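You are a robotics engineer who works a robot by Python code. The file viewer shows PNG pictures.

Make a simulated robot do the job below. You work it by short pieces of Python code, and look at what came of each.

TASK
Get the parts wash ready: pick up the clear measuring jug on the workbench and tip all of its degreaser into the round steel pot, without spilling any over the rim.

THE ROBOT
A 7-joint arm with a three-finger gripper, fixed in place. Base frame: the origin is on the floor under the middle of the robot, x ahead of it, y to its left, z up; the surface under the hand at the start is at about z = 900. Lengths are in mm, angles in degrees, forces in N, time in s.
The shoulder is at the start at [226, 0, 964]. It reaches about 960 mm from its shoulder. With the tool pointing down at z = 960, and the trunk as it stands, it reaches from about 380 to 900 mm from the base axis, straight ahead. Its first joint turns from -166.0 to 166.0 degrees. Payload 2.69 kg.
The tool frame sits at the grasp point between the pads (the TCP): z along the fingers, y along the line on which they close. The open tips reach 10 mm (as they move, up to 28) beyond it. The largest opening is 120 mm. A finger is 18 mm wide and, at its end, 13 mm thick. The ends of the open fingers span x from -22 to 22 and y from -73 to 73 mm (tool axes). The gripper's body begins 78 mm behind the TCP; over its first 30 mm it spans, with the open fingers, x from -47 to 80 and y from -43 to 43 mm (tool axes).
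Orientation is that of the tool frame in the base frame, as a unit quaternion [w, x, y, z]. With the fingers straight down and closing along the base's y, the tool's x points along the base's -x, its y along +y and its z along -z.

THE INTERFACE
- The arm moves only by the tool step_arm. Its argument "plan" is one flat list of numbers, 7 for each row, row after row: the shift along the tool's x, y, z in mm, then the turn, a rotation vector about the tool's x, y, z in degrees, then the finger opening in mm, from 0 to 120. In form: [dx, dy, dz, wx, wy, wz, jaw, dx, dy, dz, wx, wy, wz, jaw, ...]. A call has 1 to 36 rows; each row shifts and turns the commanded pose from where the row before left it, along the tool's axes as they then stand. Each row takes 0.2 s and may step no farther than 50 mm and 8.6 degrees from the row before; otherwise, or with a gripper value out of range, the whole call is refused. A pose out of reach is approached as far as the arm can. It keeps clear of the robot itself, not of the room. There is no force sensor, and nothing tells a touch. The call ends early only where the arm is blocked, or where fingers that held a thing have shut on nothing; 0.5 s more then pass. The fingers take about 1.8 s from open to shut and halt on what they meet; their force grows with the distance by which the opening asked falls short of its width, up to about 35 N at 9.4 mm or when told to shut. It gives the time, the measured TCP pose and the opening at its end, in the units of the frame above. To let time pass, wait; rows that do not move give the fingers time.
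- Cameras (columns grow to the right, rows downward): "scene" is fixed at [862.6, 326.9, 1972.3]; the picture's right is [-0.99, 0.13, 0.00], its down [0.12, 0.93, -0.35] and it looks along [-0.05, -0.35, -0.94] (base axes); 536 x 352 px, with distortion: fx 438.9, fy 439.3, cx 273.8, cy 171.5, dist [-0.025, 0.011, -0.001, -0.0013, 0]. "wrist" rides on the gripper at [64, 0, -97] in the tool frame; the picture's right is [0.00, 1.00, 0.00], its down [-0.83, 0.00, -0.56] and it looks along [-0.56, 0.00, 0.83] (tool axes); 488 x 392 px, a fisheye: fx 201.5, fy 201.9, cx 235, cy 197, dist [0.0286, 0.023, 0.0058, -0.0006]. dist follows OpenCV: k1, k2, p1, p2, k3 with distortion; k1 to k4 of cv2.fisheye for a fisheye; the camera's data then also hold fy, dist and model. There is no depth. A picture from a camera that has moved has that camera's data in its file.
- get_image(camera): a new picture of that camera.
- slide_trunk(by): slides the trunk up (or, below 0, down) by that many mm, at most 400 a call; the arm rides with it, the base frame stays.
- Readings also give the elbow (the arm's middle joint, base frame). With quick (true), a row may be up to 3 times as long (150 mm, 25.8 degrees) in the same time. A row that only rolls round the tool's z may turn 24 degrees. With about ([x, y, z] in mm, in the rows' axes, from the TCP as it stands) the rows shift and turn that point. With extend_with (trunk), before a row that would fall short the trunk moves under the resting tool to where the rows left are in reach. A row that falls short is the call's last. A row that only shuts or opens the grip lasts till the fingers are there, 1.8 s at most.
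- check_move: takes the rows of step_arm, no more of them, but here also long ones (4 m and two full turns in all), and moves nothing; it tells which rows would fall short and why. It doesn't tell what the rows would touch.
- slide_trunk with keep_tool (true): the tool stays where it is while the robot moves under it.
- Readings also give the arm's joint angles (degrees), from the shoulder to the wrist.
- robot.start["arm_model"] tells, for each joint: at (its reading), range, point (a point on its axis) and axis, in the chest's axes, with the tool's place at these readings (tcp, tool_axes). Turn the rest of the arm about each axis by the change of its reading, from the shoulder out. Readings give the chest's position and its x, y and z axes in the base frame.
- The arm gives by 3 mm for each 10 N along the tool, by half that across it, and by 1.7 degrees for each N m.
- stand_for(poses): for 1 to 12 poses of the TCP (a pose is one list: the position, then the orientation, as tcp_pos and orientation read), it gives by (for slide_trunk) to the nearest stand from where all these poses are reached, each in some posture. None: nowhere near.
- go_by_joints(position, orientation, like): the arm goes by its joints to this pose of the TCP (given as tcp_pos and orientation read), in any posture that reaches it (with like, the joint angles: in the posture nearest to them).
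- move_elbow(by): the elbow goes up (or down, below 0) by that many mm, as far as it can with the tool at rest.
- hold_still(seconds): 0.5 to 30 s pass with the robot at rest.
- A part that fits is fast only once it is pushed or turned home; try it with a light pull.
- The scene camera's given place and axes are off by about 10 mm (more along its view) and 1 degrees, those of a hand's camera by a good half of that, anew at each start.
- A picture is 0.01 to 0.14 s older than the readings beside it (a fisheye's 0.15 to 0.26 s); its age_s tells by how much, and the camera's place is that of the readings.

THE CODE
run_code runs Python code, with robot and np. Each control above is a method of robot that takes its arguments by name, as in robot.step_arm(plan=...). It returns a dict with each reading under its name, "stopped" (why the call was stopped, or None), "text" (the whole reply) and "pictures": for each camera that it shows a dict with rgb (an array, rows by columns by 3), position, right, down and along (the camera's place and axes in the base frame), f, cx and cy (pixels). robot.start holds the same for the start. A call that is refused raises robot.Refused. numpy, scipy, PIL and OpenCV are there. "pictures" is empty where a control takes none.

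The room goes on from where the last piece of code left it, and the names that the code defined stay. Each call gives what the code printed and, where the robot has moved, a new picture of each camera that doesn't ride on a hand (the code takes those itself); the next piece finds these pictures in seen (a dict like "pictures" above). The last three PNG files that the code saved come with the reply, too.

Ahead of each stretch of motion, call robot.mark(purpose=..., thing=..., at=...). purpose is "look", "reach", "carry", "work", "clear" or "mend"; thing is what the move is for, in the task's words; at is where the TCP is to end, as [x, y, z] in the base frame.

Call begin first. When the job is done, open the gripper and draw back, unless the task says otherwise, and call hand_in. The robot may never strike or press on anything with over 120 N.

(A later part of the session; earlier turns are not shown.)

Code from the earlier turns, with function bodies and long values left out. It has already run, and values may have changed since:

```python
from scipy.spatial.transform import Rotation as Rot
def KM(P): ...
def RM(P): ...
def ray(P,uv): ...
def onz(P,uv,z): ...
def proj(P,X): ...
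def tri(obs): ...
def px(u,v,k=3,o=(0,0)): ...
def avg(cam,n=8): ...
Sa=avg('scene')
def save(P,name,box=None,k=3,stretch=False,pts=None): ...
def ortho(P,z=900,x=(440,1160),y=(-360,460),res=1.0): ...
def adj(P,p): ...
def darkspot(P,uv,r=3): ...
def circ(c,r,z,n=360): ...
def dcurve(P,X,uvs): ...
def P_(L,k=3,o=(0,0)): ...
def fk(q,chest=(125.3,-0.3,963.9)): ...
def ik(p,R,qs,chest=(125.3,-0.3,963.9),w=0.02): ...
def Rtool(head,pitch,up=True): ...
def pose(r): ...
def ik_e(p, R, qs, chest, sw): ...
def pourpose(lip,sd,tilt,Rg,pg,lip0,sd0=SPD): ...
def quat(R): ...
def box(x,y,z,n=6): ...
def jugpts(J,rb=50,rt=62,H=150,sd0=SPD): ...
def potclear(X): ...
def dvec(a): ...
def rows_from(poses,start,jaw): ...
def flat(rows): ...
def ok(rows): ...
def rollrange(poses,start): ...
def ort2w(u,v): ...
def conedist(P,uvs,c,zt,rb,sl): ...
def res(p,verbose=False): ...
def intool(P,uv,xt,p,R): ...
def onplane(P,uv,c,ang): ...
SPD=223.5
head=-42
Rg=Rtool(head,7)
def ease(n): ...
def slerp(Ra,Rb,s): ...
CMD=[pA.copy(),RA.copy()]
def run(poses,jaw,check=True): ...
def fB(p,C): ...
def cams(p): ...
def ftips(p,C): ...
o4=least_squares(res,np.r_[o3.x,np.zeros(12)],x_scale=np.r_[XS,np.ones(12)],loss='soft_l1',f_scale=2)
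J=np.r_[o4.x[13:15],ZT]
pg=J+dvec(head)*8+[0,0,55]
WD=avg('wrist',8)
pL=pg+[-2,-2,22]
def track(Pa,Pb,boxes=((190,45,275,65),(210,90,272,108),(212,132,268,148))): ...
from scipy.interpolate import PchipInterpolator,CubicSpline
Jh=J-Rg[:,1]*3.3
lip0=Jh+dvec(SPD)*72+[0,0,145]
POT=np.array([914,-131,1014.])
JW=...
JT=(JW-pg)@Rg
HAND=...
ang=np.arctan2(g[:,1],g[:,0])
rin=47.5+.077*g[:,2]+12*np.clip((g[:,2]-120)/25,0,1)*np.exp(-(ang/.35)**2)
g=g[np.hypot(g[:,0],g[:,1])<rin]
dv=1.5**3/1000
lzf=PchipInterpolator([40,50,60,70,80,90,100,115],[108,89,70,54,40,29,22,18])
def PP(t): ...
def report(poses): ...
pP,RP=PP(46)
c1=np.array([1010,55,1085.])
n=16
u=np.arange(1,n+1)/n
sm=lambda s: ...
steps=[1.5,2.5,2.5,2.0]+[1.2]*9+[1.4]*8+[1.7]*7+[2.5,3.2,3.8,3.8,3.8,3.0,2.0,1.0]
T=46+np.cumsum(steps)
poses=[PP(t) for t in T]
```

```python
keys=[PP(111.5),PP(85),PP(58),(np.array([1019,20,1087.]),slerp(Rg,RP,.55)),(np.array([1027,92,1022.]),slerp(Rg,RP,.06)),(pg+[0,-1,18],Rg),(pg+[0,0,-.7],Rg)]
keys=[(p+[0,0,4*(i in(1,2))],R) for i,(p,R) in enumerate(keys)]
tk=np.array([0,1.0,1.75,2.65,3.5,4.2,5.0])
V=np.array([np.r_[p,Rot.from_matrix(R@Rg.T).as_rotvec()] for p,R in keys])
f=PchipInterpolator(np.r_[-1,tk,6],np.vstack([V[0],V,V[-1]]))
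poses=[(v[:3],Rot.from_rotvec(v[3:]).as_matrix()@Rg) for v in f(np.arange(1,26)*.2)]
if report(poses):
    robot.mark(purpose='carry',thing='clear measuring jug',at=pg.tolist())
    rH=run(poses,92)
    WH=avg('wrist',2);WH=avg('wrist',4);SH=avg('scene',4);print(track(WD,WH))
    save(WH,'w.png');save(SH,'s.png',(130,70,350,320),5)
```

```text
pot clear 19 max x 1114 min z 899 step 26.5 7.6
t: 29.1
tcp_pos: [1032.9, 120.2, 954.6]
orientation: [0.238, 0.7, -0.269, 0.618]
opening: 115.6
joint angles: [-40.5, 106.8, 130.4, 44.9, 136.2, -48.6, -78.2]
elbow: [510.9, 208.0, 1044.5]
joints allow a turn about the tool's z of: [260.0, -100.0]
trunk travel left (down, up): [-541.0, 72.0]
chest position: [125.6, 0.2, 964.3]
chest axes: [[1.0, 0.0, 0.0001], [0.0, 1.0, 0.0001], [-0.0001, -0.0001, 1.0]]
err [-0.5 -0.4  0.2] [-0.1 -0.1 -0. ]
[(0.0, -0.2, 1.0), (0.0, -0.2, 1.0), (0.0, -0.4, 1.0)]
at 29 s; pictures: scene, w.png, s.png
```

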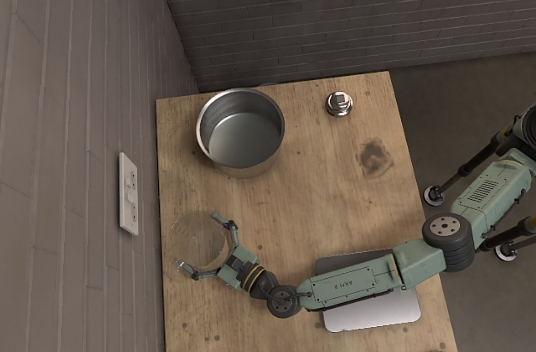

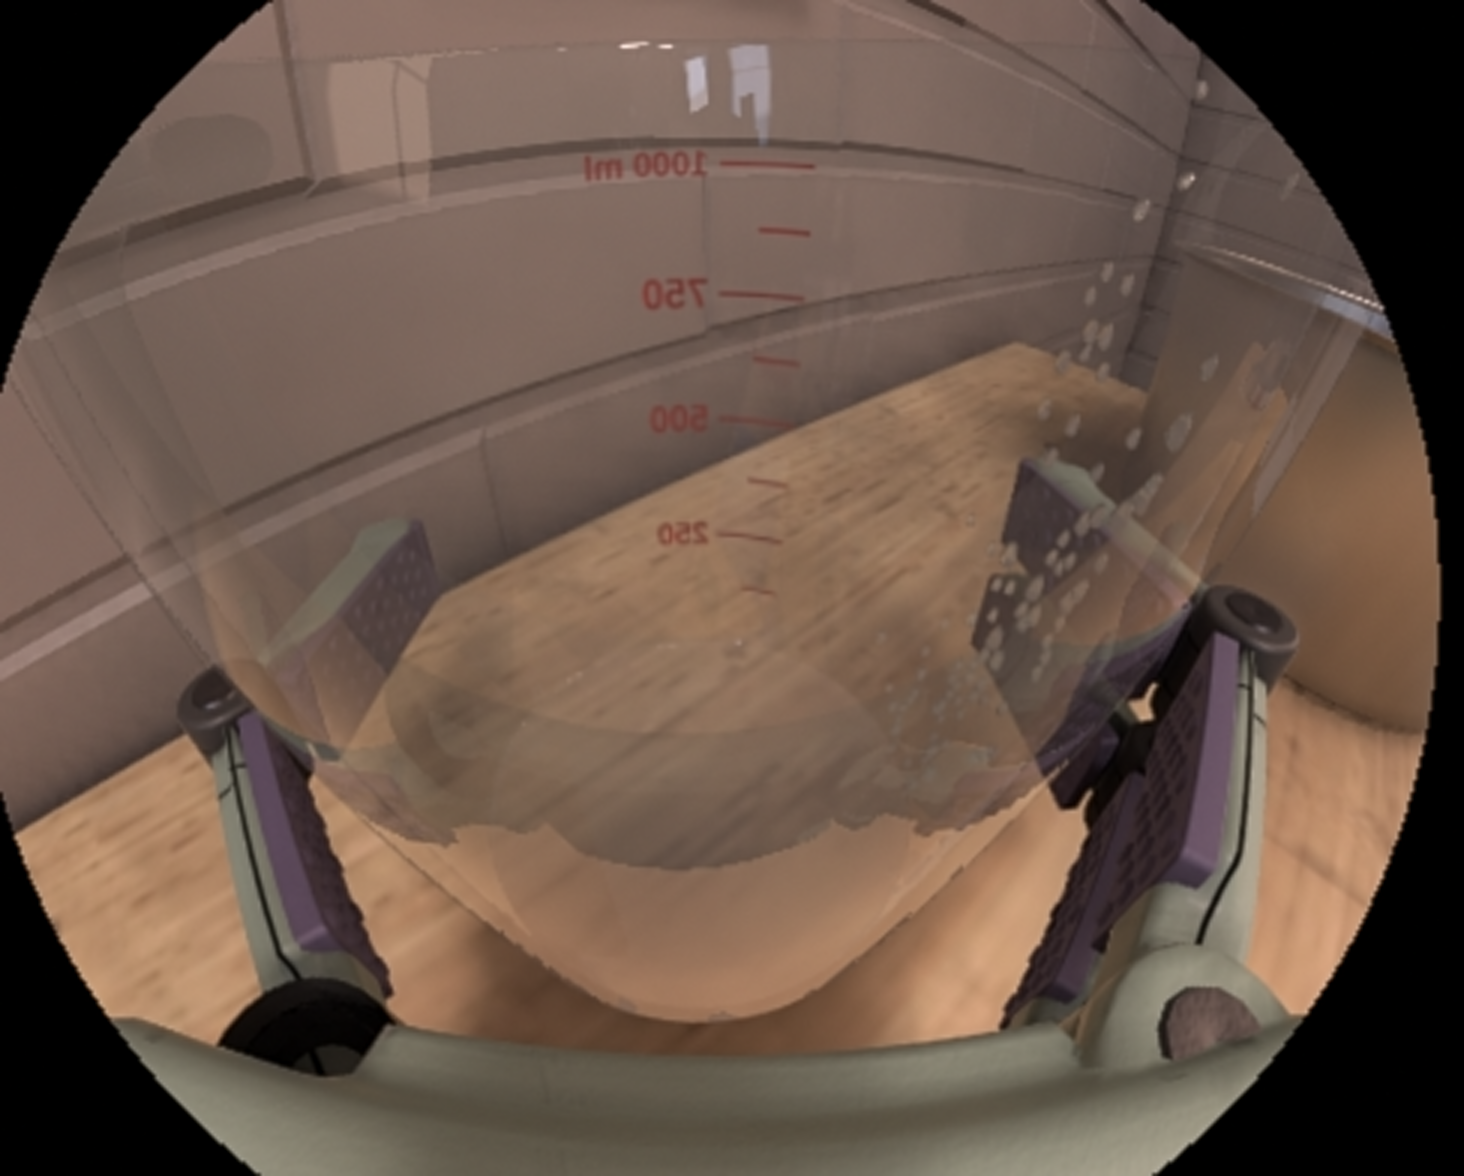

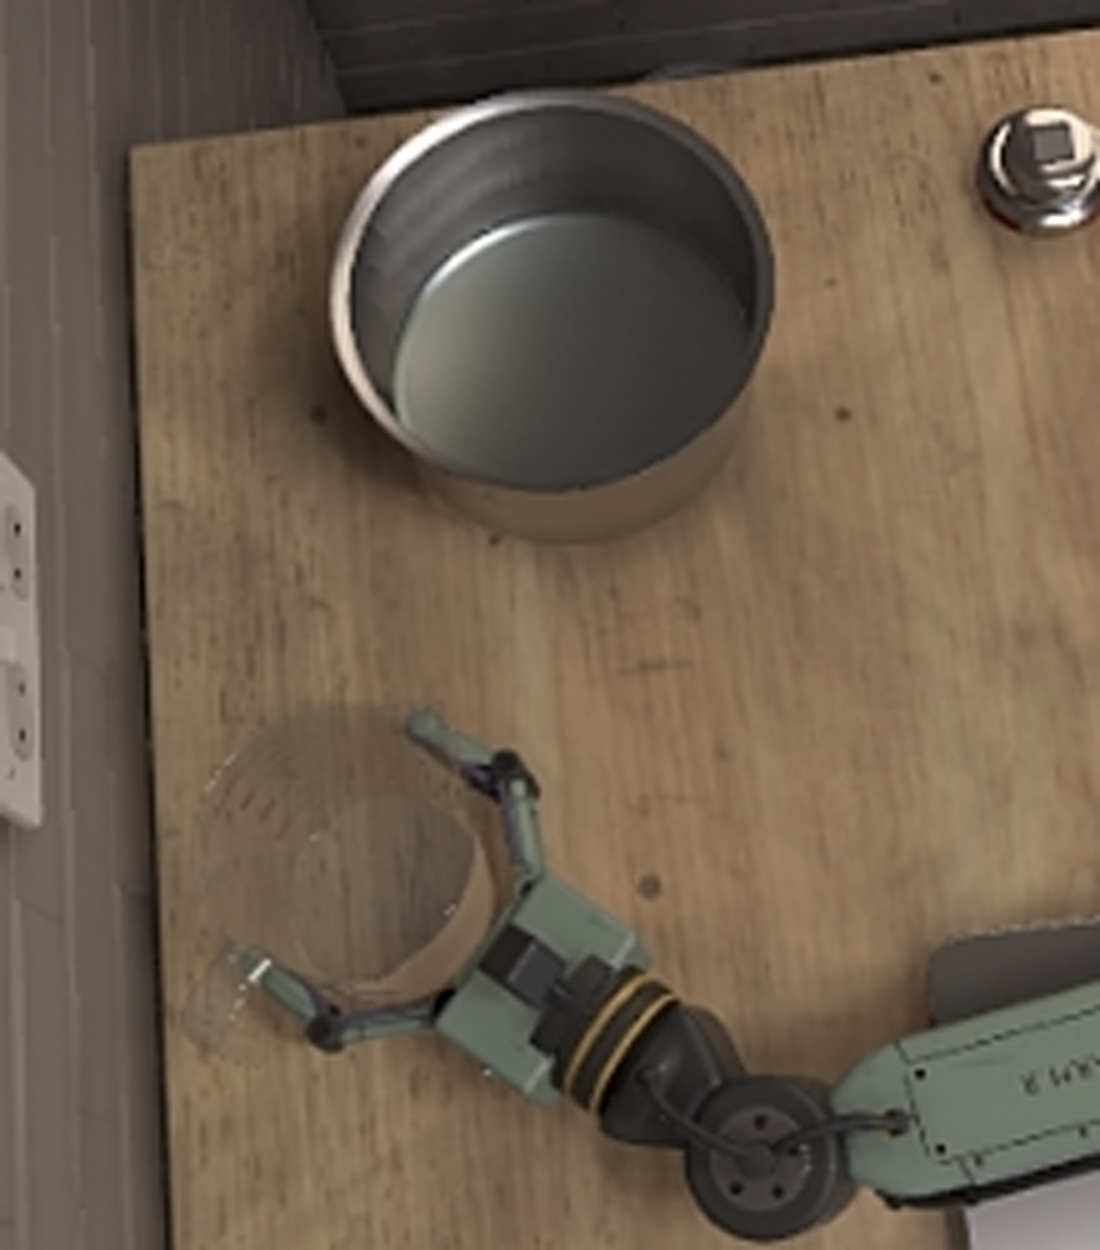

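```python
ps=CMD[0].copy()
poses=[(ps,Rg)]*2+[(ps-dvec(head)*160*s+[0,0,65*max(0,(s-.25)/.75)**1.6],Rg) for s in ease(10)]
robot.mark(purpose='clear',thing='clear measuring jug',at=poses[-1][0].tolist())
rI=run(poses,120)
WI=avg('wrist',2);WI=avg('wrist',6);SI=avg('scene',8)
save(WI,'w.png');save(SI,'s.png')
Q=dict(SI);Q['rgb']=(128+4*(SI['rgb']*Sa['rgb'][60:300,130:300].mean()/SI['rgb'][60:300,130:300].mean()-Sa['rgb']));save(Q,'d.png',(130,60,400,320),4)
```

```text
t: 32.2
tcp_pos: [914.9, 227.5, 1020.8]
orientation: [0.237, 0.7, -0.269, 0.618]
opening: 120.2
joint angles: [-63.1, 117.2, 123.2, 63.7, 139.1, -54.0, -78.4]
elbow: [401.3, 278.4, 1112.7]
joints allow a turn about the tool's z of: [260.0, -100.0]
trunk travel left (down, up): [-541.0, 72.0]
chest position: [124.9, 0.7, 966.1]
chest axes: [[1.0, 0.0, 0.0], [0.0, 1.0, -0.0001], [0.0, 0.0001, 1.0]]
err [ 0.4 -0.2  1.4] [-0.  -0.1  0. ]
at 32 s; pictures: scene, w.png, s.png, d.png
```

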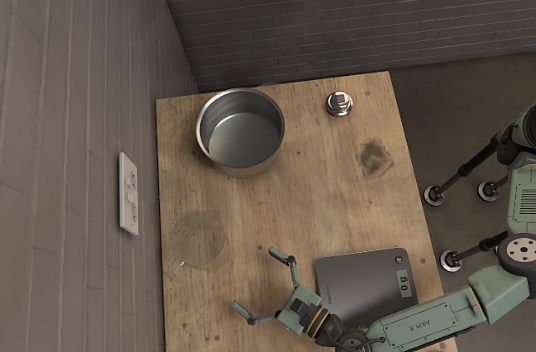

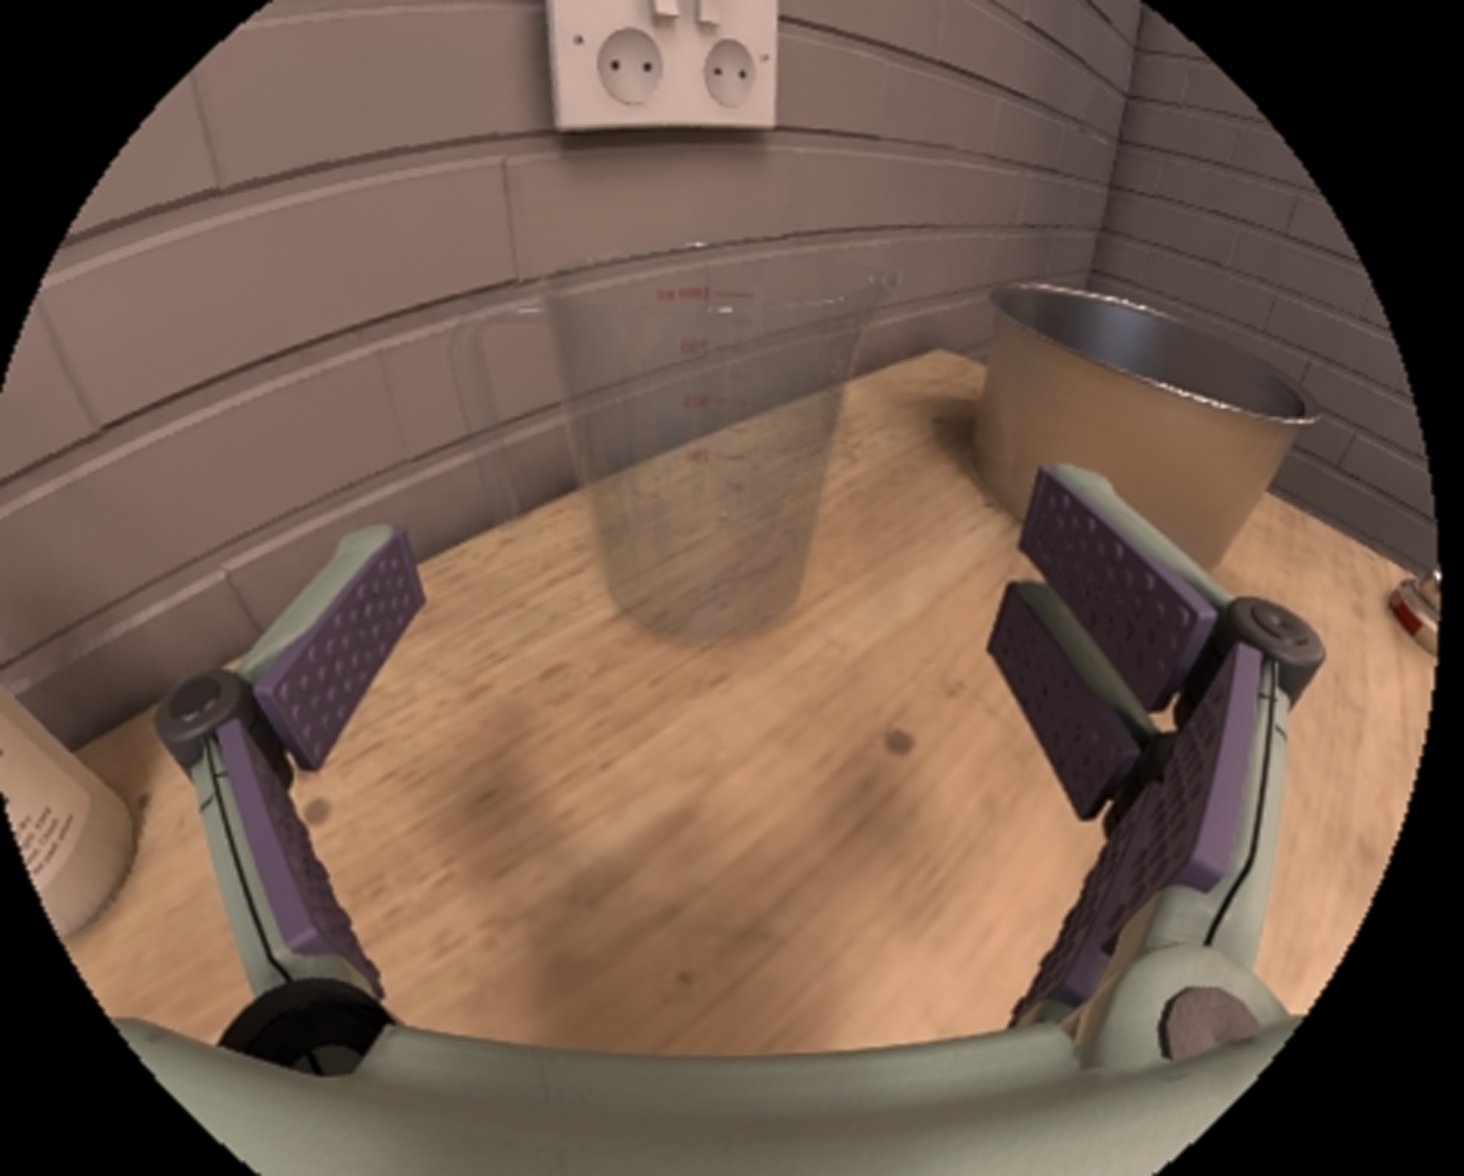

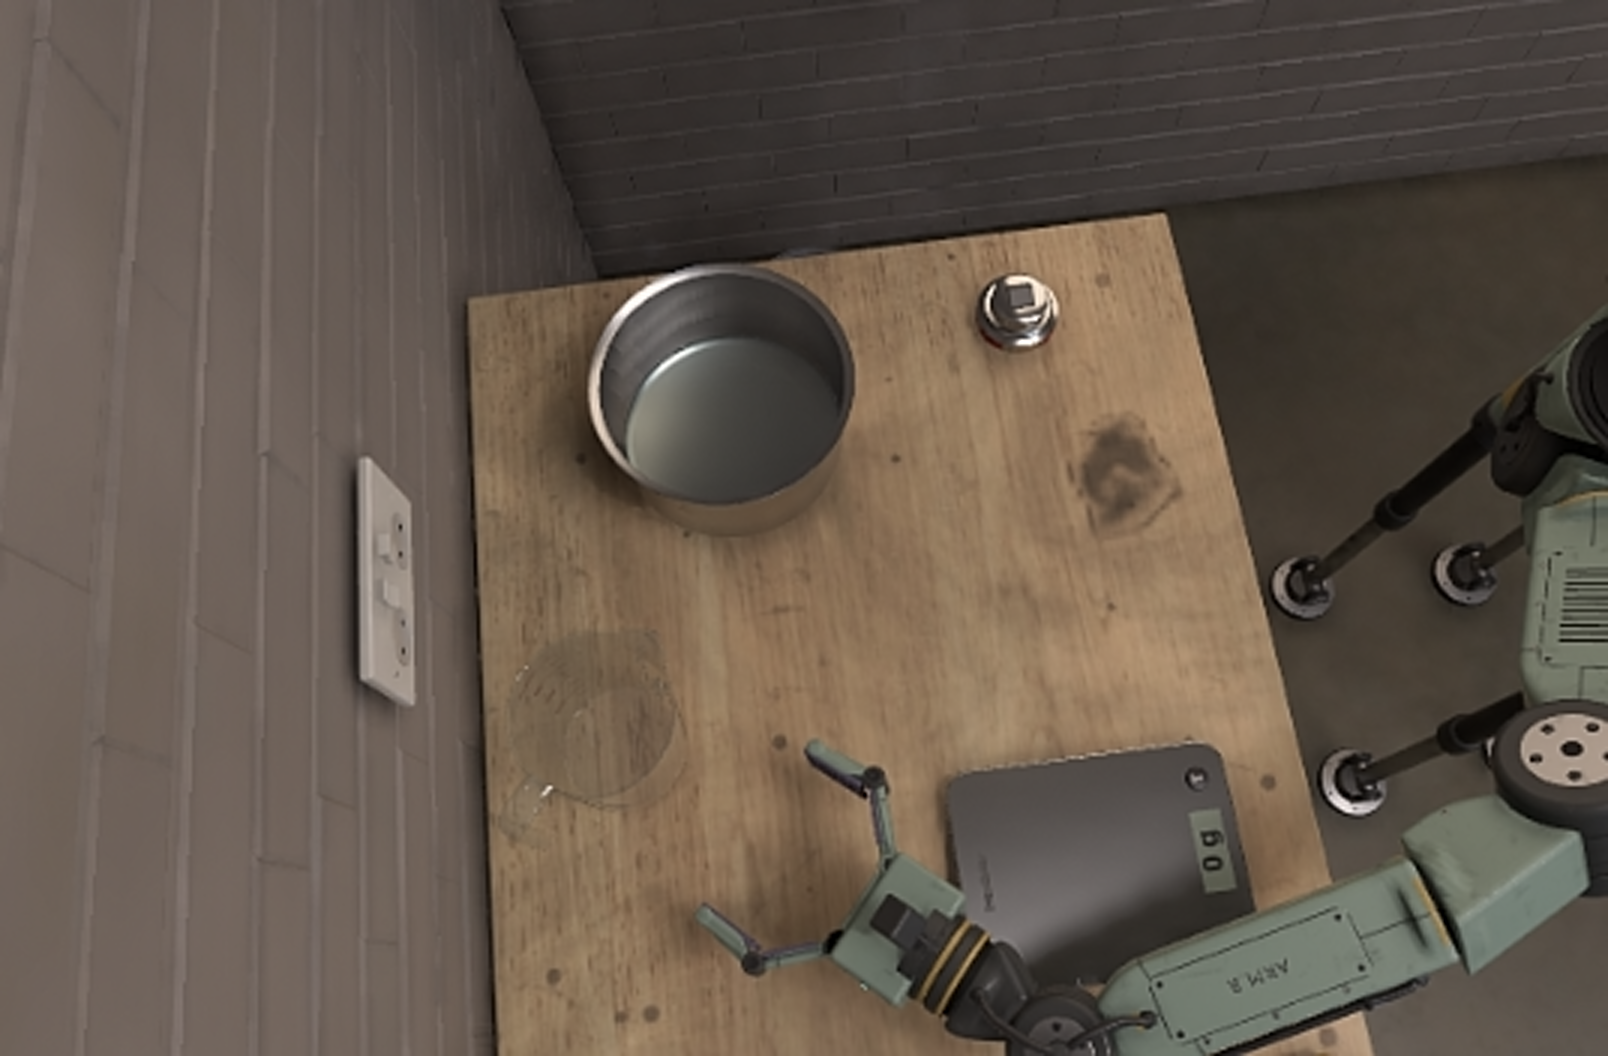

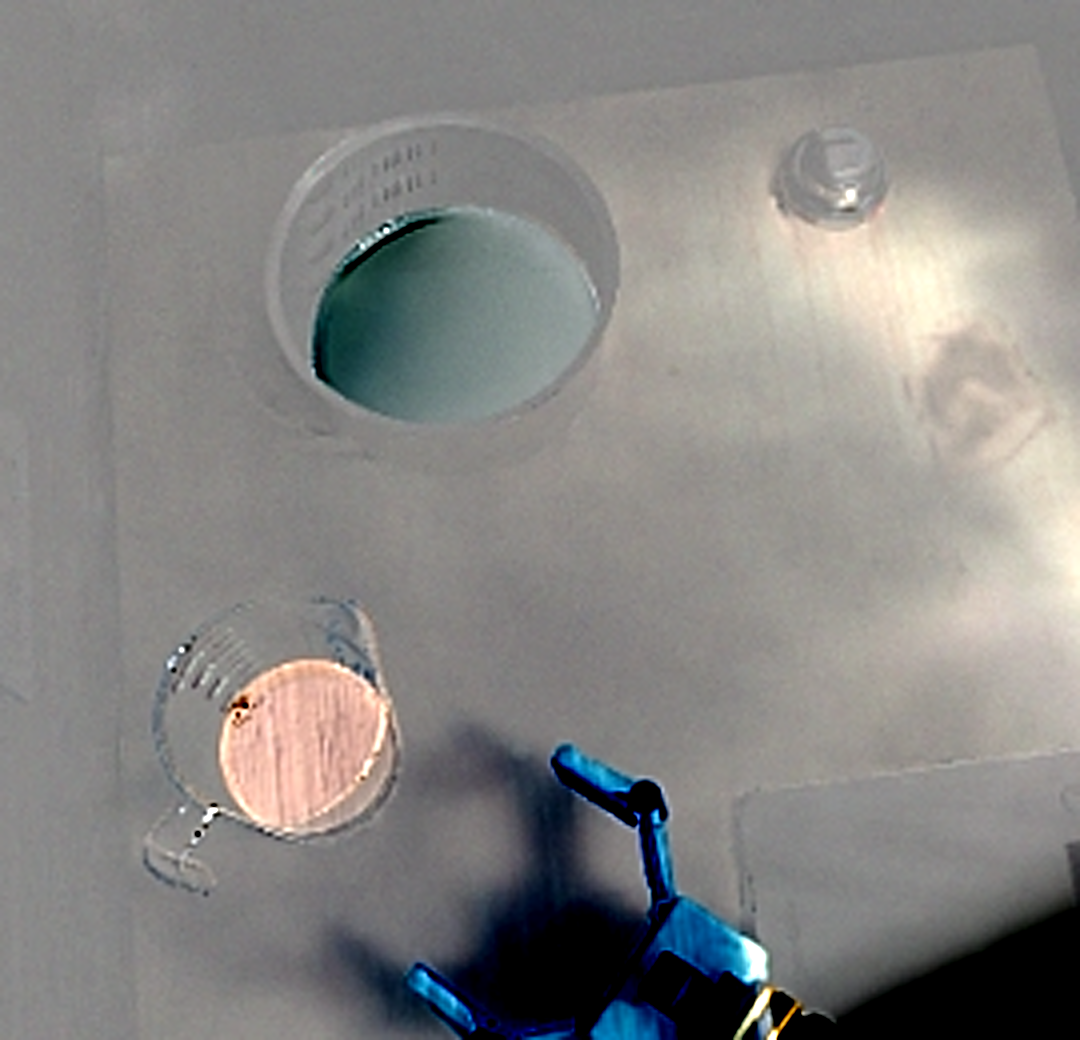

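Request:
hand_in()

```text
Handed in.
```

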